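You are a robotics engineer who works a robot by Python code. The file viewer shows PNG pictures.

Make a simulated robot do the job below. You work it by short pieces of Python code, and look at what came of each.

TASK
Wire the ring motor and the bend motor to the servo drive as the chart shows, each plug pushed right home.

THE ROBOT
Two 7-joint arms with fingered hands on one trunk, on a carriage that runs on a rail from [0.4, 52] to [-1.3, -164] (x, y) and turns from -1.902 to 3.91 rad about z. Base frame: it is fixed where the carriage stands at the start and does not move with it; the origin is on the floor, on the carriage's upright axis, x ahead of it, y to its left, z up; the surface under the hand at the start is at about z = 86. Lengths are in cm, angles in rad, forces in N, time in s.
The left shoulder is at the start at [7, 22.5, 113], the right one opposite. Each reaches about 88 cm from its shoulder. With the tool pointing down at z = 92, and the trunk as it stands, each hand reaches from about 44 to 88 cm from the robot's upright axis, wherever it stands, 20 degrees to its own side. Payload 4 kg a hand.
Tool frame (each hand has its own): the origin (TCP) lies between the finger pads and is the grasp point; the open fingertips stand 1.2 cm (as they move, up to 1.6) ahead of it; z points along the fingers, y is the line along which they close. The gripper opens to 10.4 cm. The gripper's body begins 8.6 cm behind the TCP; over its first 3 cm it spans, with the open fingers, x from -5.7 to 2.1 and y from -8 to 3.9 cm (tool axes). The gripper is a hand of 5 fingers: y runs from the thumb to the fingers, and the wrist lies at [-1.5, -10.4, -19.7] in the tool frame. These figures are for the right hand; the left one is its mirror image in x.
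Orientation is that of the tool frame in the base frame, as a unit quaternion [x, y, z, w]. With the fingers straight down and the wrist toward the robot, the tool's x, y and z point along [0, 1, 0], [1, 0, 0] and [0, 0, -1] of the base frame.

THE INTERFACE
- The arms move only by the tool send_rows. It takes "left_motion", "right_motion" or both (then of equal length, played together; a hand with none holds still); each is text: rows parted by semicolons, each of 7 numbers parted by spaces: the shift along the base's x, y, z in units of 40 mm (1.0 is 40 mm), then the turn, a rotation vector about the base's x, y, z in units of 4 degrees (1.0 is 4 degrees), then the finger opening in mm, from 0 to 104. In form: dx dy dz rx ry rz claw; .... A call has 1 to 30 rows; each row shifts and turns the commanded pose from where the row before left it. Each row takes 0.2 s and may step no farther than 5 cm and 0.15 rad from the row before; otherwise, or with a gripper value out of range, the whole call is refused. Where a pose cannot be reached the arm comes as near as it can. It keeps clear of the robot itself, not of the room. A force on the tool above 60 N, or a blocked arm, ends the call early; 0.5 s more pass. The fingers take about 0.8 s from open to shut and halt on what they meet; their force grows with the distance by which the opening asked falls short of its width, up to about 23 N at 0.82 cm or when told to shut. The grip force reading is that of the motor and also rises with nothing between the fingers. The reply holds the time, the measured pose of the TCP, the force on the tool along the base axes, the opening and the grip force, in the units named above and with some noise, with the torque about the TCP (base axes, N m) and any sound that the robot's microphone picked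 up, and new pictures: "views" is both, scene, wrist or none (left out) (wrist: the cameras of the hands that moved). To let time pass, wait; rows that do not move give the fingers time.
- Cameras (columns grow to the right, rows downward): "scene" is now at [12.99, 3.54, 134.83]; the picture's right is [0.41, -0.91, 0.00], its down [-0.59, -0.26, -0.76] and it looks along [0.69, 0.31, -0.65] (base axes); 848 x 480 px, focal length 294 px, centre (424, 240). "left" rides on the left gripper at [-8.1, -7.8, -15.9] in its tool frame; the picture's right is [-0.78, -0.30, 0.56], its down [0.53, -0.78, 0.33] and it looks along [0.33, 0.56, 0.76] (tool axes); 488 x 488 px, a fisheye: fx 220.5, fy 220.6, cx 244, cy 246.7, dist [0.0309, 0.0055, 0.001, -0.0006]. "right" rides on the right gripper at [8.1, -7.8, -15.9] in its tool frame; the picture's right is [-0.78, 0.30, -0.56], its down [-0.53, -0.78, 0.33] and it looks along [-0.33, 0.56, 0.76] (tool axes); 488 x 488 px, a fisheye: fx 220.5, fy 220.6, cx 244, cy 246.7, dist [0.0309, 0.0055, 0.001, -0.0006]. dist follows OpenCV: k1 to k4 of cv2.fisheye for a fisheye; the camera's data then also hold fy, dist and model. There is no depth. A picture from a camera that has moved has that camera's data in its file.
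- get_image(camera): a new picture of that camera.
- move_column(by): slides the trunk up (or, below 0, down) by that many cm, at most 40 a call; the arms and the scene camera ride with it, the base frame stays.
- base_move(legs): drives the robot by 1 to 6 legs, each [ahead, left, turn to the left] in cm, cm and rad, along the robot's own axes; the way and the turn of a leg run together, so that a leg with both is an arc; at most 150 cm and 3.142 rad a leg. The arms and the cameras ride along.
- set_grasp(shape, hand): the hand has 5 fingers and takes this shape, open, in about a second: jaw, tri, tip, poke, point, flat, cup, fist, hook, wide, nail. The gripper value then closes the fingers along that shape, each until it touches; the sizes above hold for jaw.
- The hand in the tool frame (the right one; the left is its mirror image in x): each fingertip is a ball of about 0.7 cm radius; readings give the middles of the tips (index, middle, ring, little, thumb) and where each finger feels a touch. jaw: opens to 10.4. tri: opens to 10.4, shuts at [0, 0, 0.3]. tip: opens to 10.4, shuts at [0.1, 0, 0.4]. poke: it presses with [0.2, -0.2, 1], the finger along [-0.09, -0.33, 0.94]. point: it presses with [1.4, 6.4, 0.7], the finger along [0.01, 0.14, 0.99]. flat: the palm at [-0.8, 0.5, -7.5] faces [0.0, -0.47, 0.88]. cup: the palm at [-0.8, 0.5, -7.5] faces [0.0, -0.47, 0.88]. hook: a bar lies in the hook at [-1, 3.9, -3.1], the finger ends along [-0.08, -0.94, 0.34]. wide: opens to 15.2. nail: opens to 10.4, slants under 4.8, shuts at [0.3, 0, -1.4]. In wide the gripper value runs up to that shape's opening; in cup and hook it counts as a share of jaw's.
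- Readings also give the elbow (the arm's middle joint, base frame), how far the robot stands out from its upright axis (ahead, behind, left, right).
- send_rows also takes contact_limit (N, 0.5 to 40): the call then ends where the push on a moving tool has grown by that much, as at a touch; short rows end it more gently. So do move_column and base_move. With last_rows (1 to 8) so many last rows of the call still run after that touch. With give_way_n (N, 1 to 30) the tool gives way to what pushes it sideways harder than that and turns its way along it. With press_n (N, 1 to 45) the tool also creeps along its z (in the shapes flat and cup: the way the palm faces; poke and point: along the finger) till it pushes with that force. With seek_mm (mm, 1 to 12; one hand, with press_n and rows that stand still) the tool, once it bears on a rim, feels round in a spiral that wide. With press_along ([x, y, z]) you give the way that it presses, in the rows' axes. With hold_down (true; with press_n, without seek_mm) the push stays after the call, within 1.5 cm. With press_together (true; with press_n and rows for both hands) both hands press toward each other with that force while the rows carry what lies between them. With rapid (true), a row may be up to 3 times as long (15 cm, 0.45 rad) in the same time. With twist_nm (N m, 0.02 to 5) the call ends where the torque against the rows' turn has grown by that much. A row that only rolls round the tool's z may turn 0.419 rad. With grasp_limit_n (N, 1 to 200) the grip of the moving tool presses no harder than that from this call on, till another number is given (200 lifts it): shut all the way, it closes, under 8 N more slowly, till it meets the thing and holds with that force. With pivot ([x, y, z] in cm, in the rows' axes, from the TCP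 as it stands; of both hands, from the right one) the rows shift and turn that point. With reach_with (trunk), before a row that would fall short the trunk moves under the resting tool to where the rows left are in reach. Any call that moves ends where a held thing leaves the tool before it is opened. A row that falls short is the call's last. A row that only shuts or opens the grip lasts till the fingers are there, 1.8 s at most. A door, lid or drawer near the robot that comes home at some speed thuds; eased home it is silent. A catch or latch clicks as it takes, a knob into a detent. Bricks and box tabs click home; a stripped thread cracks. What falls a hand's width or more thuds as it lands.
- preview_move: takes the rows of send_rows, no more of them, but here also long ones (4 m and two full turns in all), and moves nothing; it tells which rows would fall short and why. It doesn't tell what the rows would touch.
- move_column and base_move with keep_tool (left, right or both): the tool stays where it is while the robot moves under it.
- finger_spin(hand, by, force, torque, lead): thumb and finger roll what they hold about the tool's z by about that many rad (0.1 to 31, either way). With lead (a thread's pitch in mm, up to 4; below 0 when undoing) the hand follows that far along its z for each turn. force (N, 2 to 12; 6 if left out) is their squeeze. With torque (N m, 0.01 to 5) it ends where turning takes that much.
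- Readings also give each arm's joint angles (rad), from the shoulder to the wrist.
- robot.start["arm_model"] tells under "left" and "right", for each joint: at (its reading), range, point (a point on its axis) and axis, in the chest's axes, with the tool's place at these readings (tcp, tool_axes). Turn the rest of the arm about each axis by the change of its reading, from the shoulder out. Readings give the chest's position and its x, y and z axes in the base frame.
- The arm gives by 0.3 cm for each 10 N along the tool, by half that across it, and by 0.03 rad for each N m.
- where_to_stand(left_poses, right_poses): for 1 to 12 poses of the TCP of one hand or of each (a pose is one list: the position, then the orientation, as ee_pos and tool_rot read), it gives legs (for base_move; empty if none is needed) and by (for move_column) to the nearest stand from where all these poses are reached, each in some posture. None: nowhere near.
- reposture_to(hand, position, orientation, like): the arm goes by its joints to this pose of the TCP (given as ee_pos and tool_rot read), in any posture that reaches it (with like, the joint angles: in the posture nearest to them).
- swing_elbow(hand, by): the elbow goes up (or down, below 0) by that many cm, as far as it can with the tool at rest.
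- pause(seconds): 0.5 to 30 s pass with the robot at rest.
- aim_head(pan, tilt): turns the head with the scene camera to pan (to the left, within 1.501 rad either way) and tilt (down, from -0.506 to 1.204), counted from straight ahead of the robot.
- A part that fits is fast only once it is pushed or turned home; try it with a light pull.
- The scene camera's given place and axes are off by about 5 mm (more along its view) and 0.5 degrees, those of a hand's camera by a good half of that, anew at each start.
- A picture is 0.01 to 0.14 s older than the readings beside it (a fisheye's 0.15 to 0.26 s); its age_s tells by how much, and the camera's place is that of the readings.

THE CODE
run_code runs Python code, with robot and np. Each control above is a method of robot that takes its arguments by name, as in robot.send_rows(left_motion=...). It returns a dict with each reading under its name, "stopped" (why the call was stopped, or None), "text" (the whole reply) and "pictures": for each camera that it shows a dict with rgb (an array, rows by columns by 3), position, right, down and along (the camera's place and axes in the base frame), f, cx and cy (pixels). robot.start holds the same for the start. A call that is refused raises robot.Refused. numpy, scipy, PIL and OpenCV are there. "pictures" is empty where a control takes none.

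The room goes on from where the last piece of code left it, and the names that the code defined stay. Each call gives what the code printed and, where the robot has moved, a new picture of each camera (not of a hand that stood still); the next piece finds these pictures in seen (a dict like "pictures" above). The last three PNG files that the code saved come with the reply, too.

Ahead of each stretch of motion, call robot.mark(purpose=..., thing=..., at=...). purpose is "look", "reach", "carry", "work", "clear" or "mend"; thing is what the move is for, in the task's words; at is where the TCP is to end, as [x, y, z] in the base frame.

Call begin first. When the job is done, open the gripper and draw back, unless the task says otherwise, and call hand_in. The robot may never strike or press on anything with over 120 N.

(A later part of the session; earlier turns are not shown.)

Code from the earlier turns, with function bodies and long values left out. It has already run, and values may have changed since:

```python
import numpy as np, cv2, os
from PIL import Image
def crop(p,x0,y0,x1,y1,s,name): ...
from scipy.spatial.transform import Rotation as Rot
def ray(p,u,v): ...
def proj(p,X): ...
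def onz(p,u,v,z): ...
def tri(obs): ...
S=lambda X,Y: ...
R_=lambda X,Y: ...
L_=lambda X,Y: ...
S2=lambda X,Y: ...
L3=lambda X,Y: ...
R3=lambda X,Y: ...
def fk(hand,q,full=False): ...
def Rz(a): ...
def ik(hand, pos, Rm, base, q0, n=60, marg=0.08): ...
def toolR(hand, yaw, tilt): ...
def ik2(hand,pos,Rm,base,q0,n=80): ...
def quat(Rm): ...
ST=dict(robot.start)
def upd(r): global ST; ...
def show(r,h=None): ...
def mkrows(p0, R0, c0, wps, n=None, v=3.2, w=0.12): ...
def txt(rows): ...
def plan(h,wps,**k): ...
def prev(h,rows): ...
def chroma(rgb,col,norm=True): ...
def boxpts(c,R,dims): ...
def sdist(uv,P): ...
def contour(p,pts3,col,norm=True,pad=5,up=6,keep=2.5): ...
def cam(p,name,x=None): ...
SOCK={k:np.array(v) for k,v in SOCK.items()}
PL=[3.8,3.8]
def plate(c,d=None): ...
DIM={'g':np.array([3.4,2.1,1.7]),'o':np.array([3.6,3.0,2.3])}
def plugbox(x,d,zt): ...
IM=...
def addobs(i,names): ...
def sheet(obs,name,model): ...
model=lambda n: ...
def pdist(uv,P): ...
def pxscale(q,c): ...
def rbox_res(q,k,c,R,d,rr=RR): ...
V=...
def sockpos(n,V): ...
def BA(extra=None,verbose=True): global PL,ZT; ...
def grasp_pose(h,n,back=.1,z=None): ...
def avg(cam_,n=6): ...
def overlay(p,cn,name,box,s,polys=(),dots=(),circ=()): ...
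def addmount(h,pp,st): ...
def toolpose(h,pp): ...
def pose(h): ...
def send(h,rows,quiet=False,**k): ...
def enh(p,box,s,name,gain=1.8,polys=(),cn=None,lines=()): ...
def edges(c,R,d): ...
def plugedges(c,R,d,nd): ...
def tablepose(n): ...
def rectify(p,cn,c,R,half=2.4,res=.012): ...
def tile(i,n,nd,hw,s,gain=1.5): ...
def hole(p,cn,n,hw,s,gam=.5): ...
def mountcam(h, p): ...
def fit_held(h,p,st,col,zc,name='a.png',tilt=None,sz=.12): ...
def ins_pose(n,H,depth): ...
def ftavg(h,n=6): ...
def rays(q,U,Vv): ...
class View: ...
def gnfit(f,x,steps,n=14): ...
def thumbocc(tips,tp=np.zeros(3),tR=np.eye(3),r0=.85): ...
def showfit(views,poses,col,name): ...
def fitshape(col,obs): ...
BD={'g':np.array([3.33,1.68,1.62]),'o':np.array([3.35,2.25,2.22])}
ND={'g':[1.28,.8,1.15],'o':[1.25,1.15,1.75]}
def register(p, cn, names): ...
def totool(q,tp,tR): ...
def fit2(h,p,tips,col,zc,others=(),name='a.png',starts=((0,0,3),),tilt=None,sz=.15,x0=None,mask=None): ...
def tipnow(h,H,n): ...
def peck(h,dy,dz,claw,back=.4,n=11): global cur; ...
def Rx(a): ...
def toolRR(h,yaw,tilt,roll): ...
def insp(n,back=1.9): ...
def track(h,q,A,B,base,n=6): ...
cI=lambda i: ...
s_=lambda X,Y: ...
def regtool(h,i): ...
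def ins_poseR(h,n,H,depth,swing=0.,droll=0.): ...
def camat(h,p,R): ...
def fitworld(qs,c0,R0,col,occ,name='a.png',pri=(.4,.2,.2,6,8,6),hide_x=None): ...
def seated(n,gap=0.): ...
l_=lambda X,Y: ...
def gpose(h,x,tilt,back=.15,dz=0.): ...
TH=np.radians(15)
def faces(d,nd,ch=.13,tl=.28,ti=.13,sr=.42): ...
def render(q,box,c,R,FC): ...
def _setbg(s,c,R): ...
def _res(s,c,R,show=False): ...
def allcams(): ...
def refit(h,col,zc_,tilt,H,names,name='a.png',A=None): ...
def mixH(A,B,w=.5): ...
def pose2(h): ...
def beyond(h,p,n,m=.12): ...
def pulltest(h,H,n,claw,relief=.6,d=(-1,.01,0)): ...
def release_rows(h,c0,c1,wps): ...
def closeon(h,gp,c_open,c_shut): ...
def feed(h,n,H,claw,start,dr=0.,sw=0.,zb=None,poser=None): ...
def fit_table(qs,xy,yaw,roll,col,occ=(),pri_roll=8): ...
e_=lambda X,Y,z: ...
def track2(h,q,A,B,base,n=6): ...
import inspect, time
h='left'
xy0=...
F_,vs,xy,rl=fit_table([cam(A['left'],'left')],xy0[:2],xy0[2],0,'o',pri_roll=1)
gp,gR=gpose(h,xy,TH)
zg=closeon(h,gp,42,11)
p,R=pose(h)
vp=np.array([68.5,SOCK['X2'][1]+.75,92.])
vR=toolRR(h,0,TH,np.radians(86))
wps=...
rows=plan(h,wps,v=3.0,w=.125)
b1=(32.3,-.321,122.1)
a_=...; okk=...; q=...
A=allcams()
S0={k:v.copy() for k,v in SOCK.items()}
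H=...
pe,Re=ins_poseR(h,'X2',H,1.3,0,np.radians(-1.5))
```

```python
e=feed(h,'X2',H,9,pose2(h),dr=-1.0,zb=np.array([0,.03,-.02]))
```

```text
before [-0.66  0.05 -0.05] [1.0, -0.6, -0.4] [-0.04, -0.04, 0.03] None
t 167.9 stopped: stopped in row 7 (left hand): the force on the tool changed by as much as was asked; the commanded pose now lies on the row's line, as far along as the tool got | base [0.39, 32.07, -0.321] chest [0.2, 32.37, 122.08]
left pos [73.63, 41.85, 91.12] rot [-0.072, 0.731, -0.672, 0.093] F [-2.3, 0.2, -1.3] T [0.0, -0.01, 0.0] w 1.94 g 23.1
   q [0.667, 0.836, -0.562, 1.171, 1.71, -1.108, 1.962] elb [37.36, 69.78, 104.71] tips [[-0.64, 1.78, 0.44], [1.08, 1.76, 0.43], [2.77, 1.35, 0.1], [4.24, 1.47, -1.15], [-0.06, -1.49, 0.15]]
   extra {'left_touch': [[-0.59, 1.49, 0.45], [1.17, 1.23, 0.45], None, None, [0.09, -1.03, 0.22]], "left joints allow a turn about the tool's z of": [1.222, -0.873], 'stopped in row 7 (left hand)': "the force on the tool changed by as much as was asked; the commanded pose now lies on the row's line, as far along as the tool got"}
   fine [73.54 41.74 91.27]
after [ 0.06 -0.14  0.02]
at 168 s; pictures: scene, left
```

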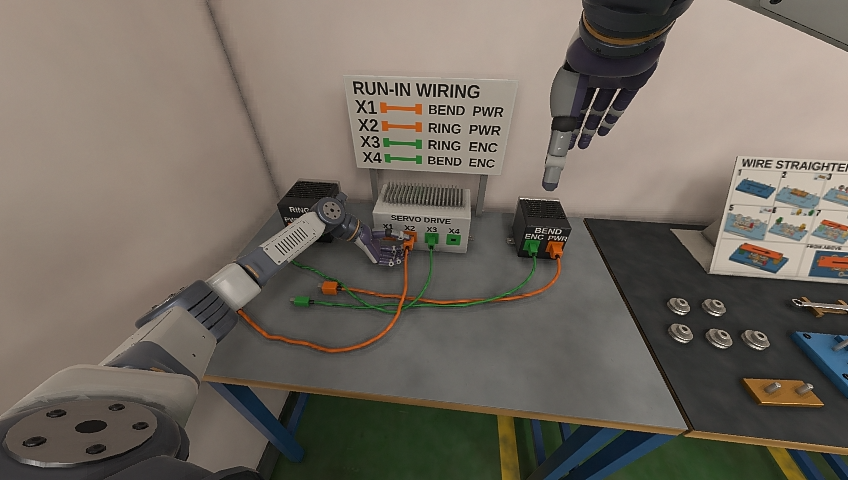

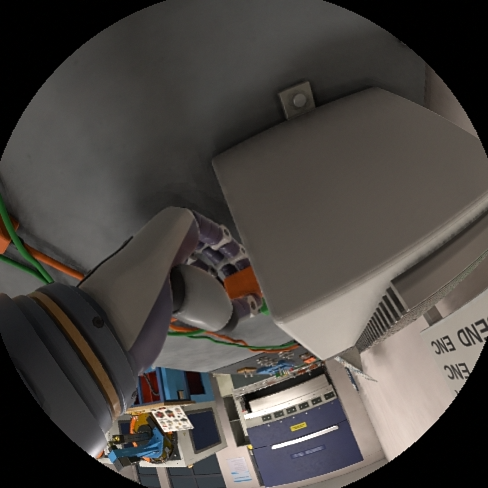

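```python
A2=allcams()
P_=[pose(h) for _ in range(8)];print(np.mean([p_[0] for p_ in P_],0),np.std([p_[0] for p_ in P_],0))
qs=[register(A2['scene'],'scene',['X4'])[0],register(A2['right'],'right',['X4'])[0]]
tp,tR=pose2(h)
ims=[]
for q_,cn in zip(qs,['scene','right']):
    u,v=proj(q_,SOCK['X2']+[-1.5,0,0]).astype(int);s=20;b=(u-20,v-20,u+20,v+20)
    t=np.clip(cv2.resize(q_['rgb'][b[1]:b[3],b[0]:b[2]],None,fx=s,fy=s,interpolation=cv2.INTER_CUBIC)*1.5,0,255).astype(np.uint8);t2=t.copy()
    c_,R_=seated('X2',1.2)
    for a_,b_ in plugedges(c_,R_,DIM['o']-.06,ND['o']):cv2.polylines(t2,[((proj(q_,np.linspace(a_,b_,3))-b[:2])*s*16).round().astype(np.int32)],False,(255,255,0),1,cv2.LINE_AA,4)
    ims.append(np.hstack([t,t2]))
Image.fromarray(np.vstack(ims)).save('b.png')
tips=np.array(ST['left_fingertips'])
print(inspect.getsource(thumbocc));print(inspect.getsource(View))
```

```text
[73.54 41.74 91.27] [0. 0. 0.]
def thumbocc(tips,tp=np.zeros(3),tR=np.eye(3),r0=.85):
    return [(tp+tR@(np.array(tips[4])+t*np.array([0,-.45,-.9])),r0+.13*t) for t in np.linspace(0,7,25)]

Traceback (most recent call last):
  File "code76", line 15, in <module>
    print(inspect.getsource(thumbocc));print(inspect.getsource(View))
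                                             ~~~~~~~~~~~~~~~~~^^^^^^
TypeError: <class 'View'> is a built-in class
at 168 s; pictures: b.png
```

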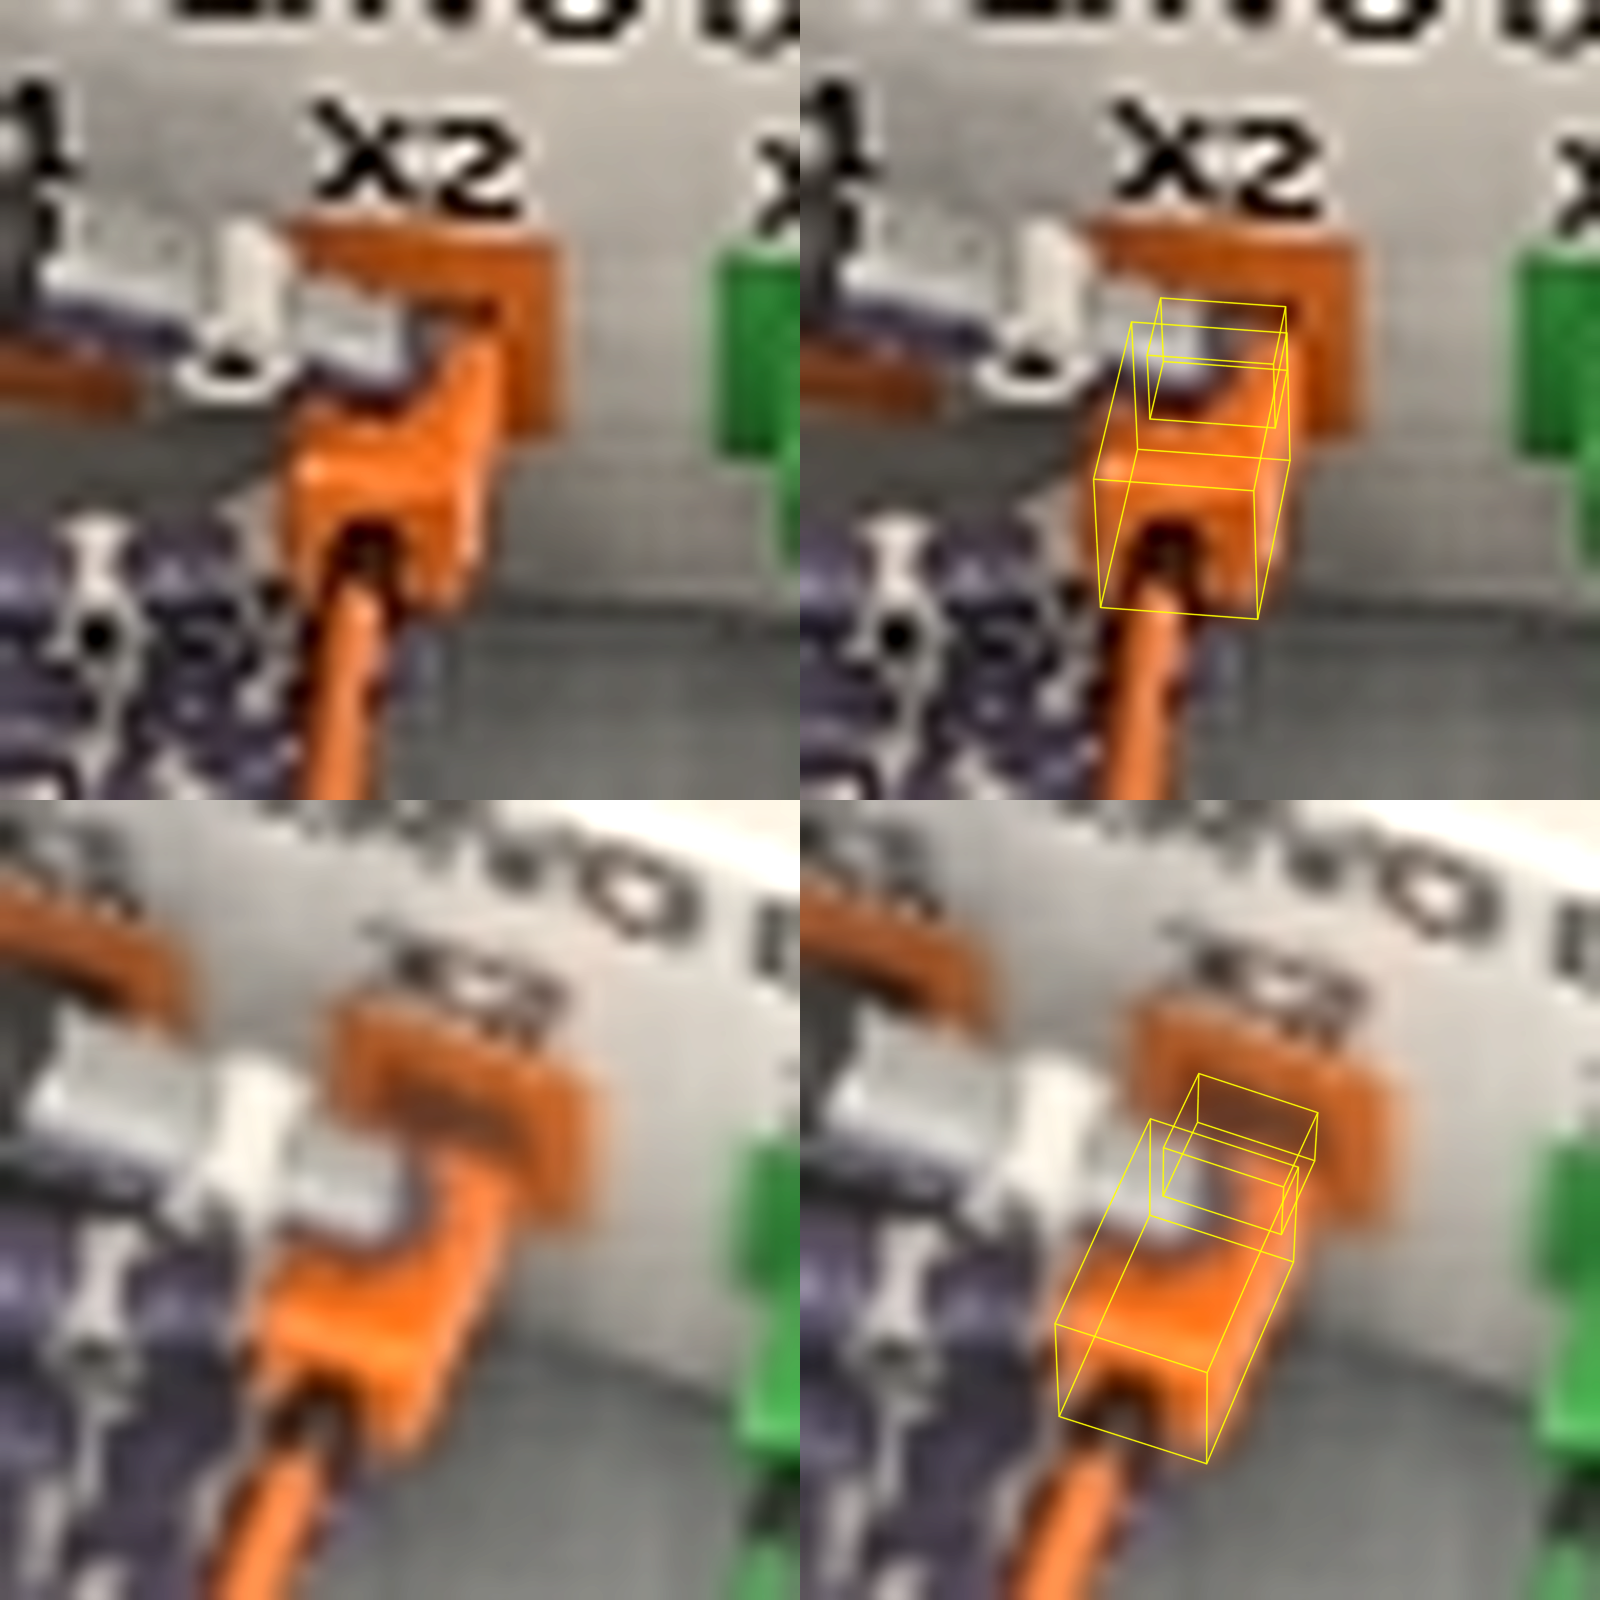

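```python
c0,R0_=tp+tR@H[0],tR@H[1]
c_,R_=fitworld(qs,c0,R0_,'o',thumbocc(tips,tp,tR),'a.png',pri=(.15,.2,.2,3,3,3))
print(c_+R_[:,0]*(BD['o'][0]/2+ND['o'][0])-SOCK['X2'],Rot.from_matrix(R_).as_euler('xyz',degrees=True),c_-SOCK['X2'])
print(tipnow(h,H,'X2'))
```

```text
x [ 0.07  0.12  0.14  0.85 -1.89  0.56] +- [0.07 0.03 0.08 1.44 1.15 0.81]
[0.13 0.01 0.25] [-88.53  -1.75  -0.38] [-2.8   0.03  0.16]
(array([ 0.01, -0.19,  0.09]), array([-89.4 ,   0.13,  -0.93]))
at 168 s; pictures: a.png
```

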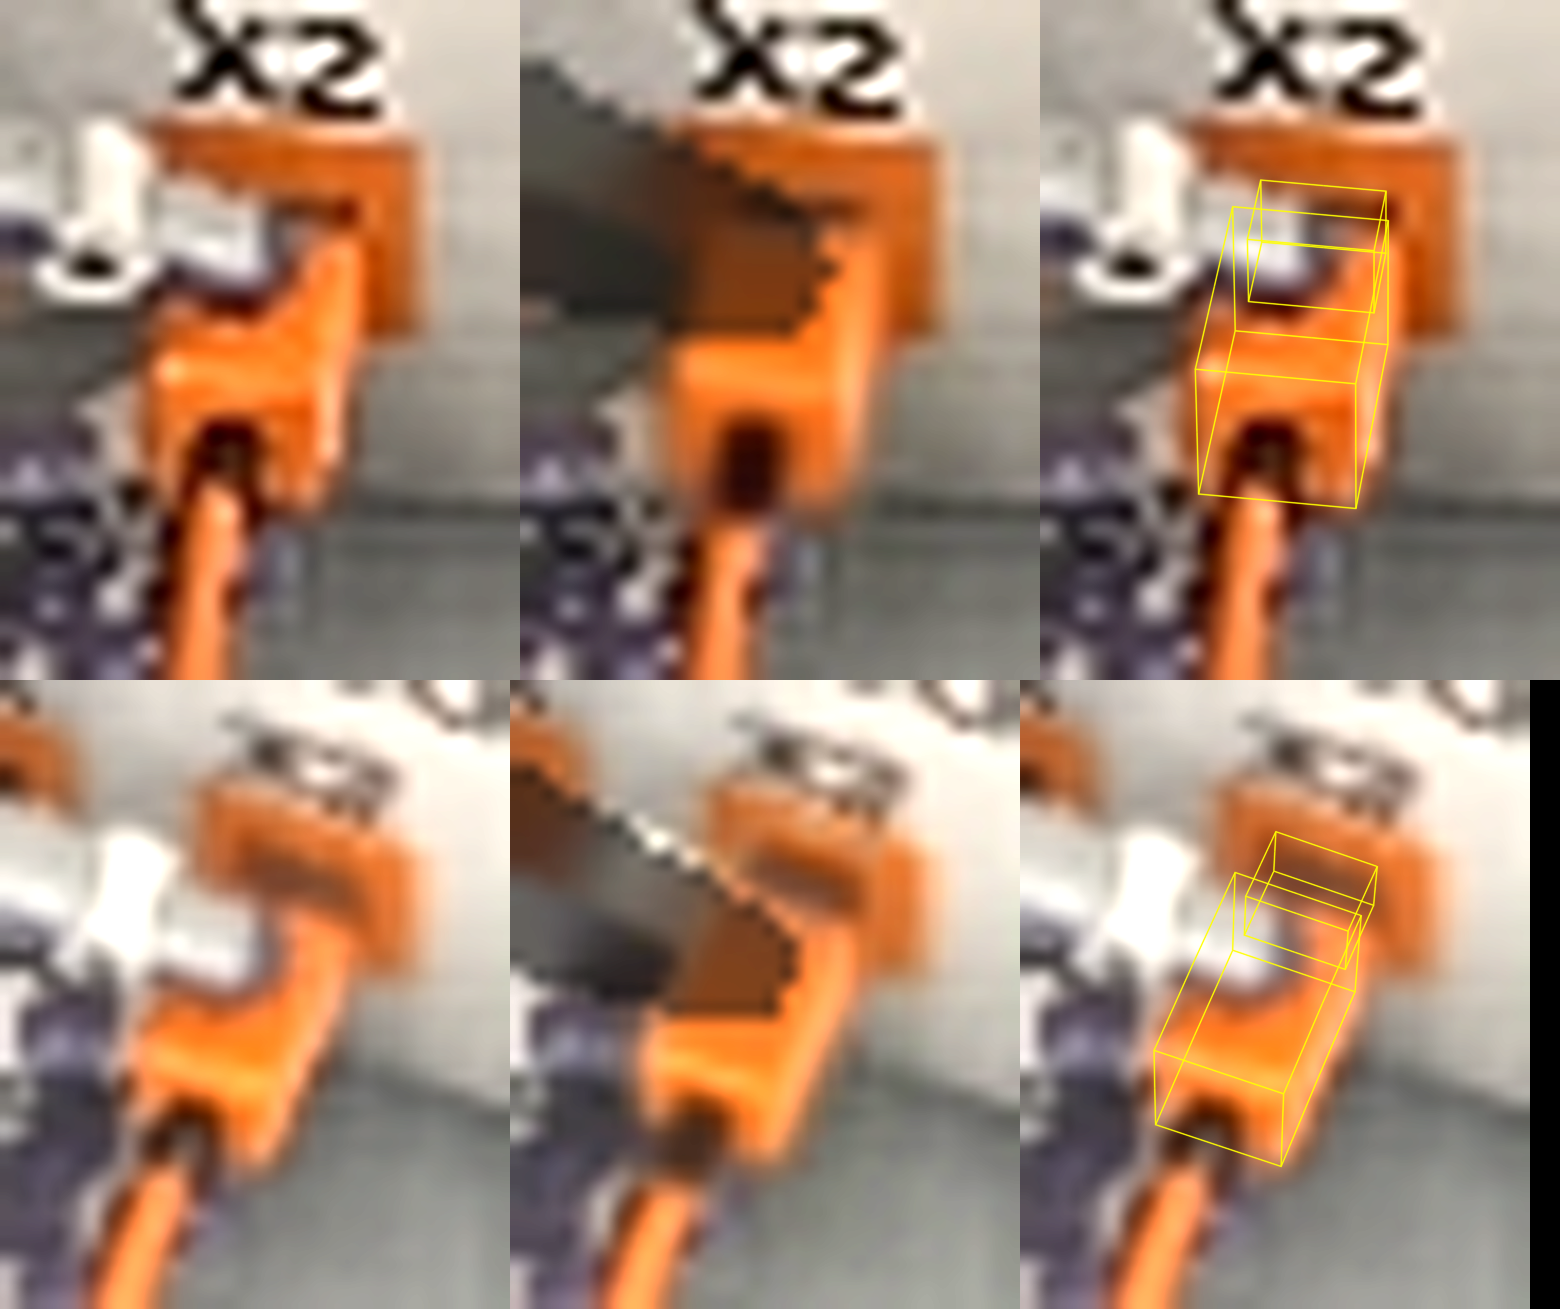

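```python
r=send(h,[[0,0.01/4,-.06/4,0,0,0,9]]*2+[[0,0,0,0,0,0,9]]*3,press_n=8,press_along=[1,-.01,0]);print(tipnow(h,H,'X2'))
```

```text
t 169.2 stopped: None | base [0.39, 32.07, -0.321] chest [0.09, 32.53, 122.01]
left pos [73.73, 41.92, 91.13] rot [-0.072, 0.731, -0.672, 0.094] F [-7.3, 0.9, -0.5] T [-0.01, 0.09, -0.01] w 1.93 g 23.2
   q [0.667, 0.834, -0.562, 1.166, 1.707, -1.105, 1.96] elb [36.97, 69.76, 104.29] tips [[-0.5, 1.81, 0.44], [1.08, 1.76, 0.43], [2.77, 1.35, 0.1], [4.24, 1.47, -1.15], [-0.06, -1.49, 0.15]]
   extra {'left_mean force': [-6.15, -0.18, -0.8], 'left_touch': [[-0.58, 1.46, 0.39], [1.08, 1.34, 0.45], None, None, [0.09, -0.97, 0.29]], 'right_mean force': [-0.54, -0.34, -0.14], "left joints allow a turn about the tool's z of": [1.222, -0.698]}
   fine [73.78 41.81 91.19]
(array([ 0.26, -0.11,  0.01]), array([-89.28,  -0.01,  -0.66]))
at 169 s; pictures: scene
```

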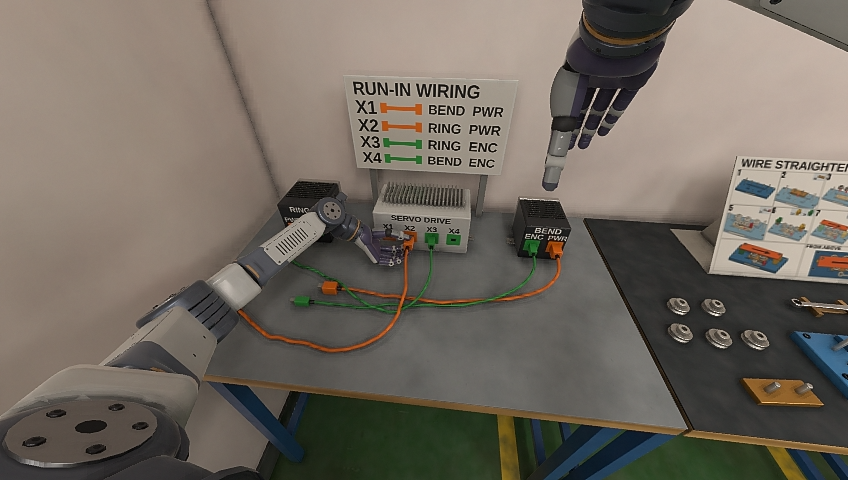

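```python
r=send(h,[[0,0,0,0,0,0,9]]*5,press_n=13,press_along=[1,-.01,0]);print(tipnow(h,H,'X2'))
```

```text
t 170.6 stopped: None | base [0.39, 32.07, -0.321] chest [0.16, 32.42, 121.94]
left pos [73.76, 41.89, 91.22] rot [-0.07, 0.732, -0.671, 0.092] F [-12.3, 0.1, 0.2] T [-0.06, 0.14, 0.0] w 1.93 g 22.7
   q [0.675, 0.829, -0.564, 1.154, 1.707, -1.112, 1.955] elb [37.26, 69.49, 104.48] tips [[-0.5, 1.81, 0.44], [1.08, 1.76, 0.43], [2.77, 1.35, 0.1], [4.24, 1.47, -1.15], [0.09, -1.48, 0.29]]
   extra {'left_mean force': [-10.4, -0.01, -0.52], 'left_touch': [[-0.47, 1.35, 0.38], [1.08, 1.42, 0.44], [2.7, 0.68, -0.05], None, [0.14, -1.06, 0.3]], 'right_mean force': [-0.11, 0.19, 0.35], "left joints allow a turn about the tool's z of": [1.222, -0.698]}
   fine [73.69 41.92 91.16]
(array([ 0.17,  0.  , -0.02]), array([-89.23,   0.13,  -0.71]))
at 171 s; pictures: scene
```

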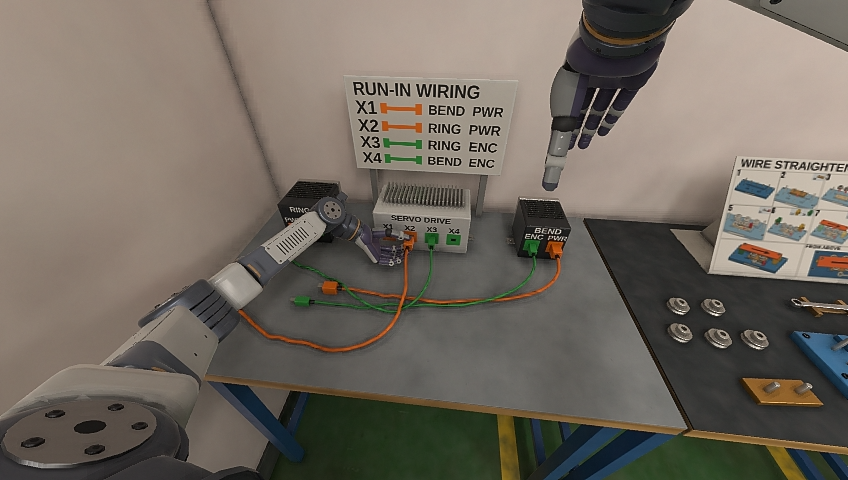

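```python
g=robot.get_image(camera='left');print(g.keys());print(g['text'])
A3=allcams()
qs=[register(A3['scene'],'scene',['X4'])[0],register(A3['right'],'right',['X4'])[0]]
tp,tR=pose2(h);tips=np.array(ST['left_fingertips'])
c_,R_=fitworld(qs,tp+tR@H[0],tR@H[1],'o',thumbocc(tips,tp,tR),'a.png',pri=(.15,.2,.2,3,3,3))
print(c_+R_[:,0]*(BD['o'][0]/2+ND['o'][0])-SOCK['X2'],Rot.from_matrix(R_).as_euler('xyz',degrees=True),c_-SOCK['X2'])
t1=enh(A2['left'],(190,220,300,340),7,None,gain=2.2);t2=enh(A3['left'],(190,220,300,340),7,None,gain=2.2)
Image.fromarray(np.hstack([t1,t2])).save('b.png')
```

```text
dict_keys(['stopped', 'text', 'taken', 'pictures'])
taken
x [-0.    0.02  0.04  1.11 -2.8   0.25] +- [0.07 0.03 0.08 1.5  1.15 0.84]
[0.2  0.01 0.2 ] [-88.09  -2.65  -0.49] [-2.72  0.04  0.06]
at 171 s; pictures: a.png, b.png
```

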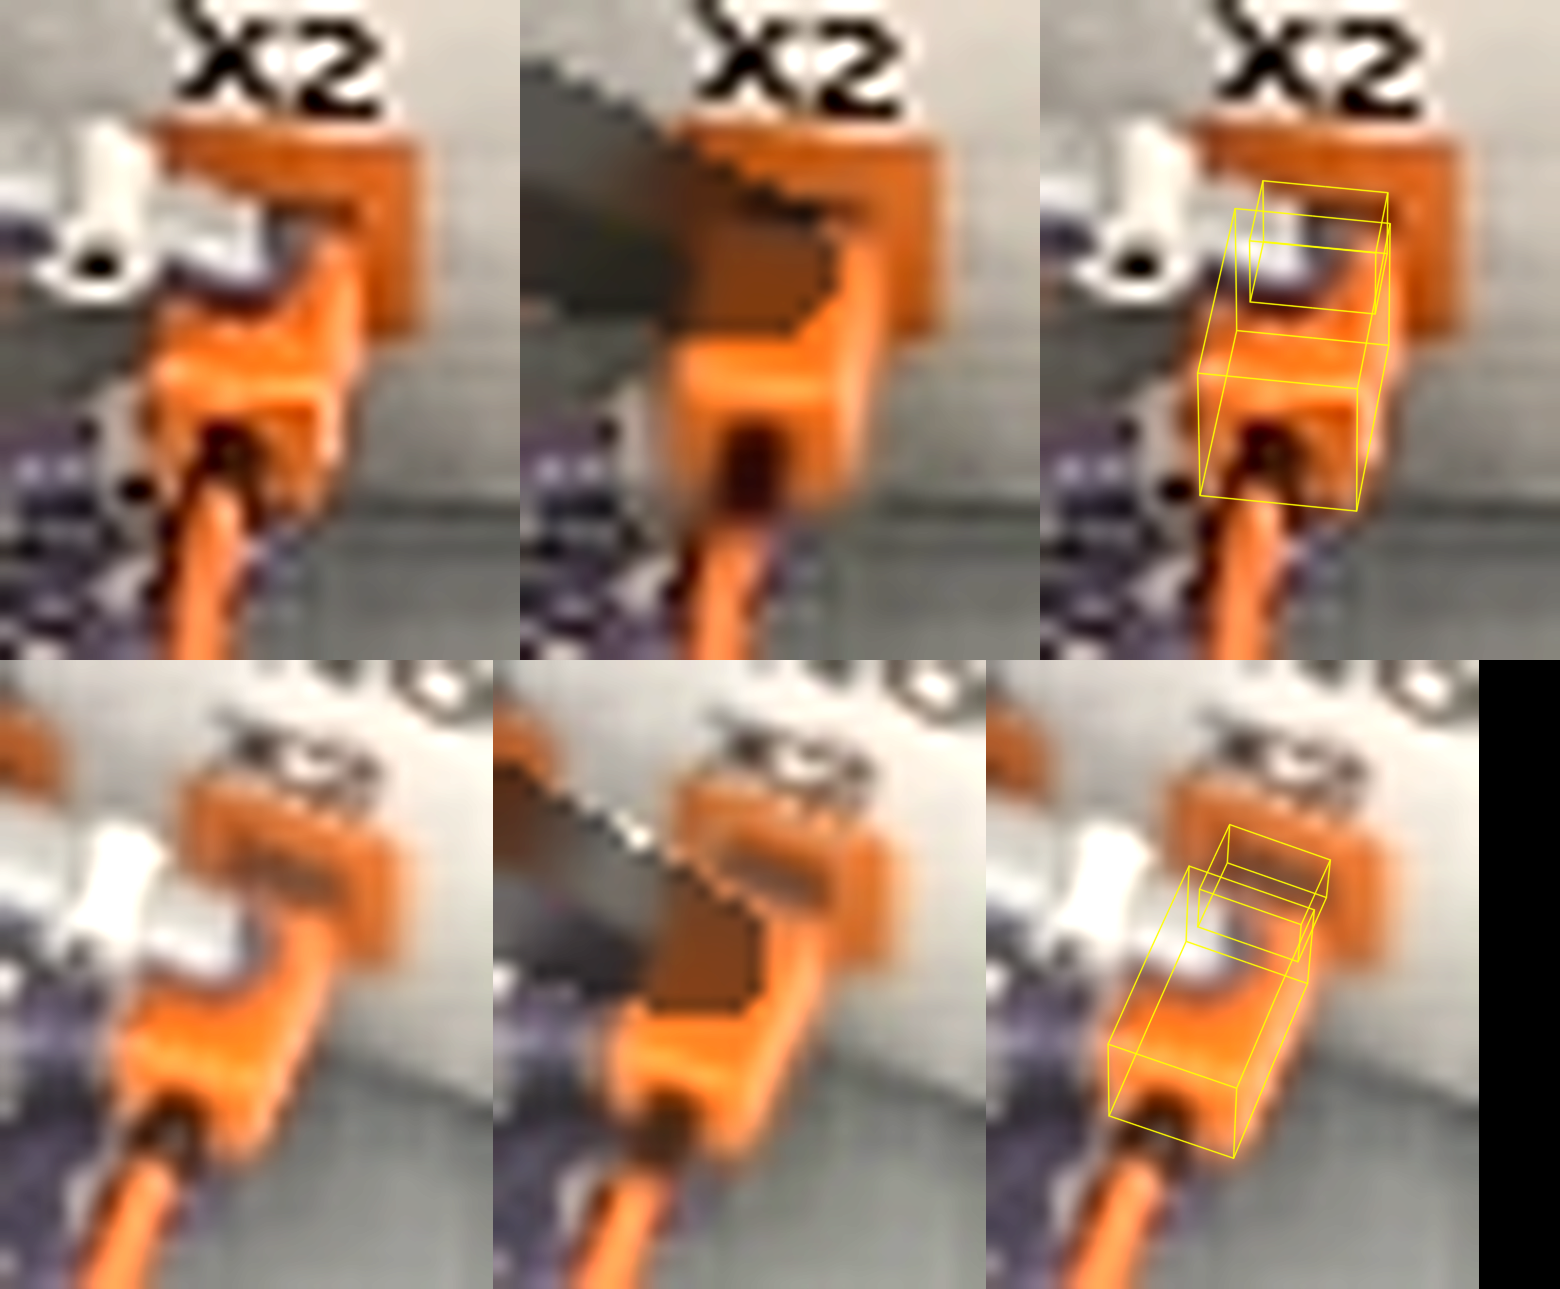

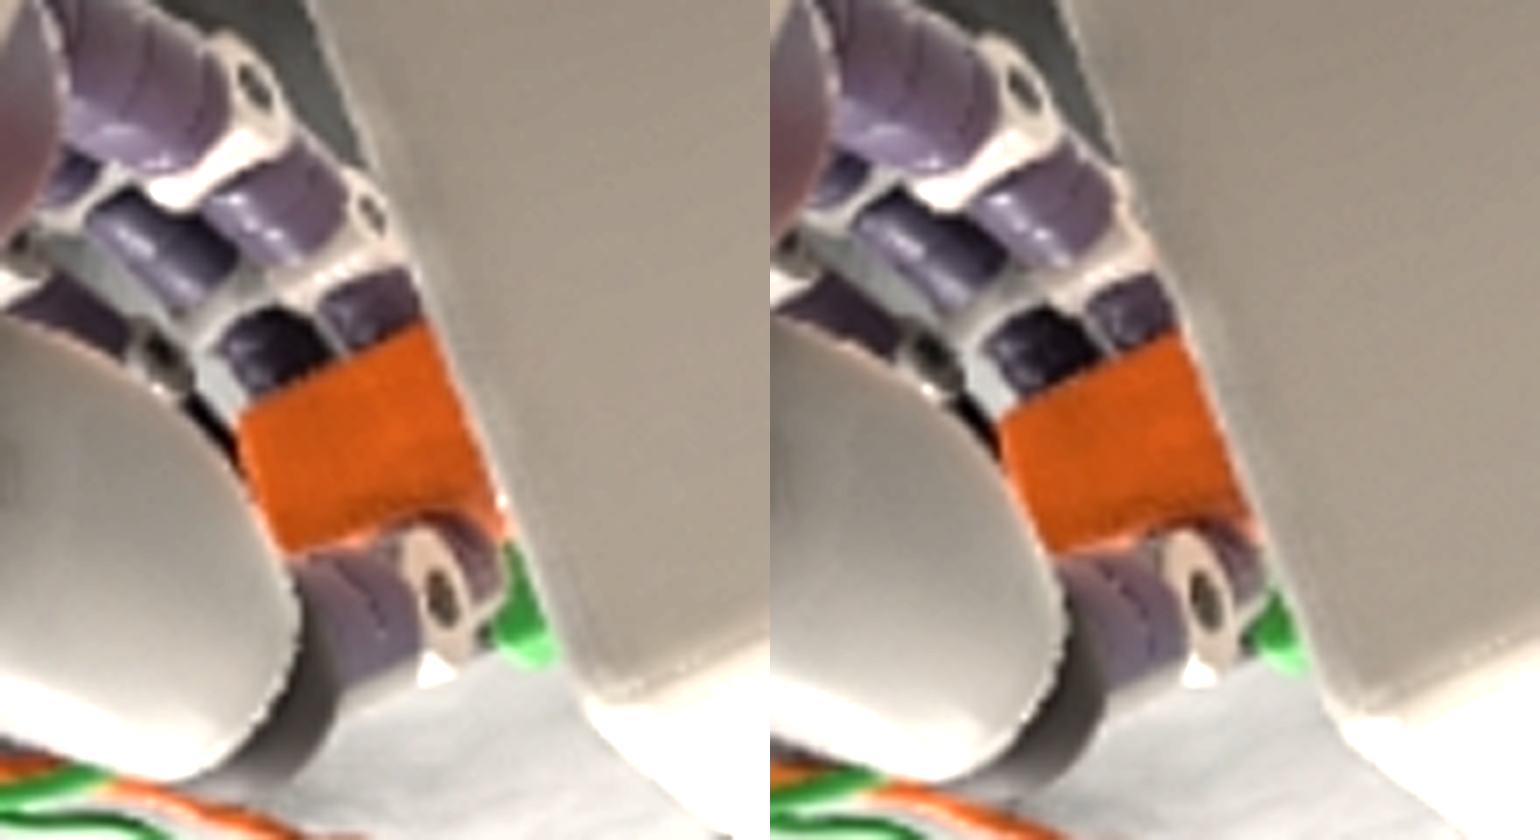

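```python
r=send(h,[[0,0,0,0,0,0,9]]*2+[[0,-0.01/4,.065/4,0,0,0,9]]*4+[[0,0,0,0,0,0,9]]*2,press_n=4,press_along=[1,-.01,0]);print(tipnow(h,H,'X2'))
```

```text
t 172.6 stopped: None | base [0.39, 32.07, -0.321] chest [0.24, 32.43, 122.0]
left pos [73.63, 41.8, 91.41] rot [-0.071, 0.732, -0.671, 0.094] F [-5.0, -1.1, -2.4] T [-0.05, 0.04, 0.02] w 1.93 g 22.6
   q [0.663, 0.838, -0.56, 1.18, 1.705, -1.101, 1.969] elb [37.13, 69.61, 104.29] tips [[-0.5, 1.81, 0.44], [1.08, 1.76, 0.43], [2.77, 1.35, 0.1], [4.24, 1.47, -1.15], [-0.1, -1.48, 0.24]]
   extra {'left_mean force': [-4.68, -0.44, -2.82], 'left_touch': [[-0.66, 1.41, 0.35], [1.0, 1.35, 0.35], None, None, [-0.09, -1.03, 0.32]], 'right_mean force': [-0.13, -0.14, 0.06], "left joints allow a turn about the tool's z of": [1.222, -0.873]}
   fine [73.61 41.81 91.19]
(array([ 0.09, -0.11,  0.02]), array([-89.19,  -0.06,  -0.7 ]))
at 173 s; pictures: scene
```

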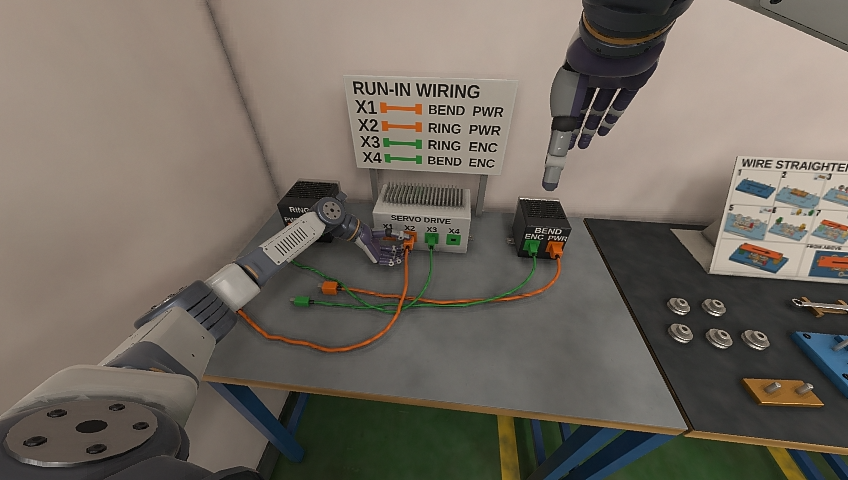

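```python
r=send(h,[[0,-.04/4,-.06/4,0,0,0,9]]*2+[[0,-.05/4,0,0,0,0,9]]*3+[[0,0,0,0,0,0,9]]*2,press_n=4,press_along=[1,-.01,0]);print(tipnow(h,H,'X2'))
```

```text
t 174.2 stopped: None | base [0.39, 32.07, -0.321] chest [0.26, 32.46, 122.0]
left pos [73.64, 41.75, 91.38] rot [-0.072, 0.731, -0.671, 0.096] F [-3.4, 0.7, -1.8] T [0.02, 0.04, -0.01] w 1.93 g 23.1
   q [0.661, 0.838, -0.56, 1.183, 1.702, -1.098, 1.972] elb [37.13, 69.61, 104.29] tips [[-0.63, 1.84, 0.38], [1.08, 1.76, 0.43], [2.77, 1.35, 0.1], [4.24, 1.47, -1.15], [-0.1, -1.48, 0.24]]
   extra {'left_mean force': [-3.53, 0.97, -1.41], 'left_touch': [[-0.61, 1.38, 0.45], [1.05, 1.4, 0.43], None, None, [-0.02, -0.99, 0.31]], 'right_mean force': [-0.14, -0.18, 0.23], "left joints allow a turn about the tool's z of": [1.222, -0.873]}
   fine [73.63 41.74 91.2 ]
(array([ 0.11, -0.17,  0.04]), array([-89.22,  -0.19,  -0.55]))
at 174 s; pictures: scene
```

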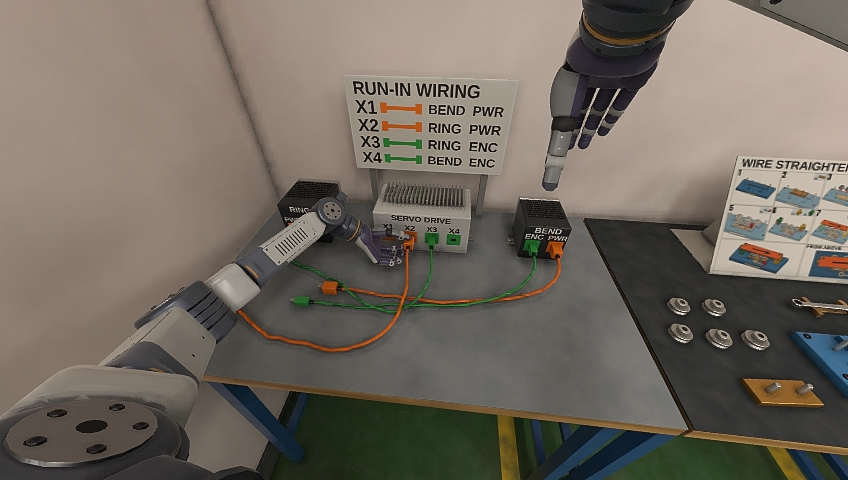

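```python
A4=allcams()
for AA in (A2,A3,A4):
    qs=[register(AA['scene'],'scene',['X4'])[0],register(AA['right'],'right',['X4'])[0]]
    c0,R0_=seated('X3');c_,R_=fitworld(qs,c0,R0_,'g',(),'b.png',pri=(.3,.3,.3,.5,.5,.5));print('X3',c_-c0)
    tp,tR=toolpose(h,AA['left'])
    c0,R0_=seated('X2',1.15);c_,R_=fitworld(qs,c0,R0_,'o',thumbocc(tips,tp,tR),'a.png',pri=(.3,.3,.3,1,1,1));print('X2',c_-SOCK['X2'])
c0,R0_=seated('BP');c_,R_=fitworld(qs[:1],c0,R0_,'o',(),'c.png',pri=(.01,.3,.3,.5,.5,.5));print('BP',c_-c0)
print(BD,ND,PL)
```

```text
x [-0.1  -0.21  0.03 -0.05 -0.1   0.17] +- [0.11 0.03 0.11 0.5  0.47 0.45]
X3 [-0.1  -0.21  0.03]
x [ 0.07  0.03  0.03  0.39 -0.02  0.07] +- [0.07 0.03 0.1  0.86 0.8  0.65]
X2 [-2.76  0.05  0.03]
x [-0.1  -0.2   0.04 -0.05 -0.13  0.24] +- [0.12 0.03 0.12 0.49 0.46 0.44]
X3 [-0.1  -0.2   0.04]
x [ 0.1   0.03 -0.07  0.38  0.08  0.08] +- [0.08 0.03 0.1  0.86 0.79 0.65]
X2 [-2.72  0.05 -0.07]
x [-0.11 -0.24  0.02 -0.06 -0.12  0.07] +- [0.13 0.03 0.12 0.49 0.47 0.45]
X3 [-0.11 -0.24  0.02]
x [ 0.16 -0.17  0.09  0.07 -0.14  0.62] +- [0.08 0.03 0.1  0.86 0.8  0.65]
X2 [-2.67 -0.15  0.09]
x [ 0.    0.17  0.05 -0.03 -0.08  0.16] +- [0.01 0.02 0.03 0.48 0.43 0.42]
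BP [0.   0.17 0.05]
{'g': array([3.33, 1.68, 1.62]), 'o': array([3.35, 2.25, 2.22])} {'g': [1.28, 0.8, 1.15], 'o': [1.25, 1.15, 1.75]} [3.75 3.68]
at 174 s; pictures: b.png, a.png, c.png
```

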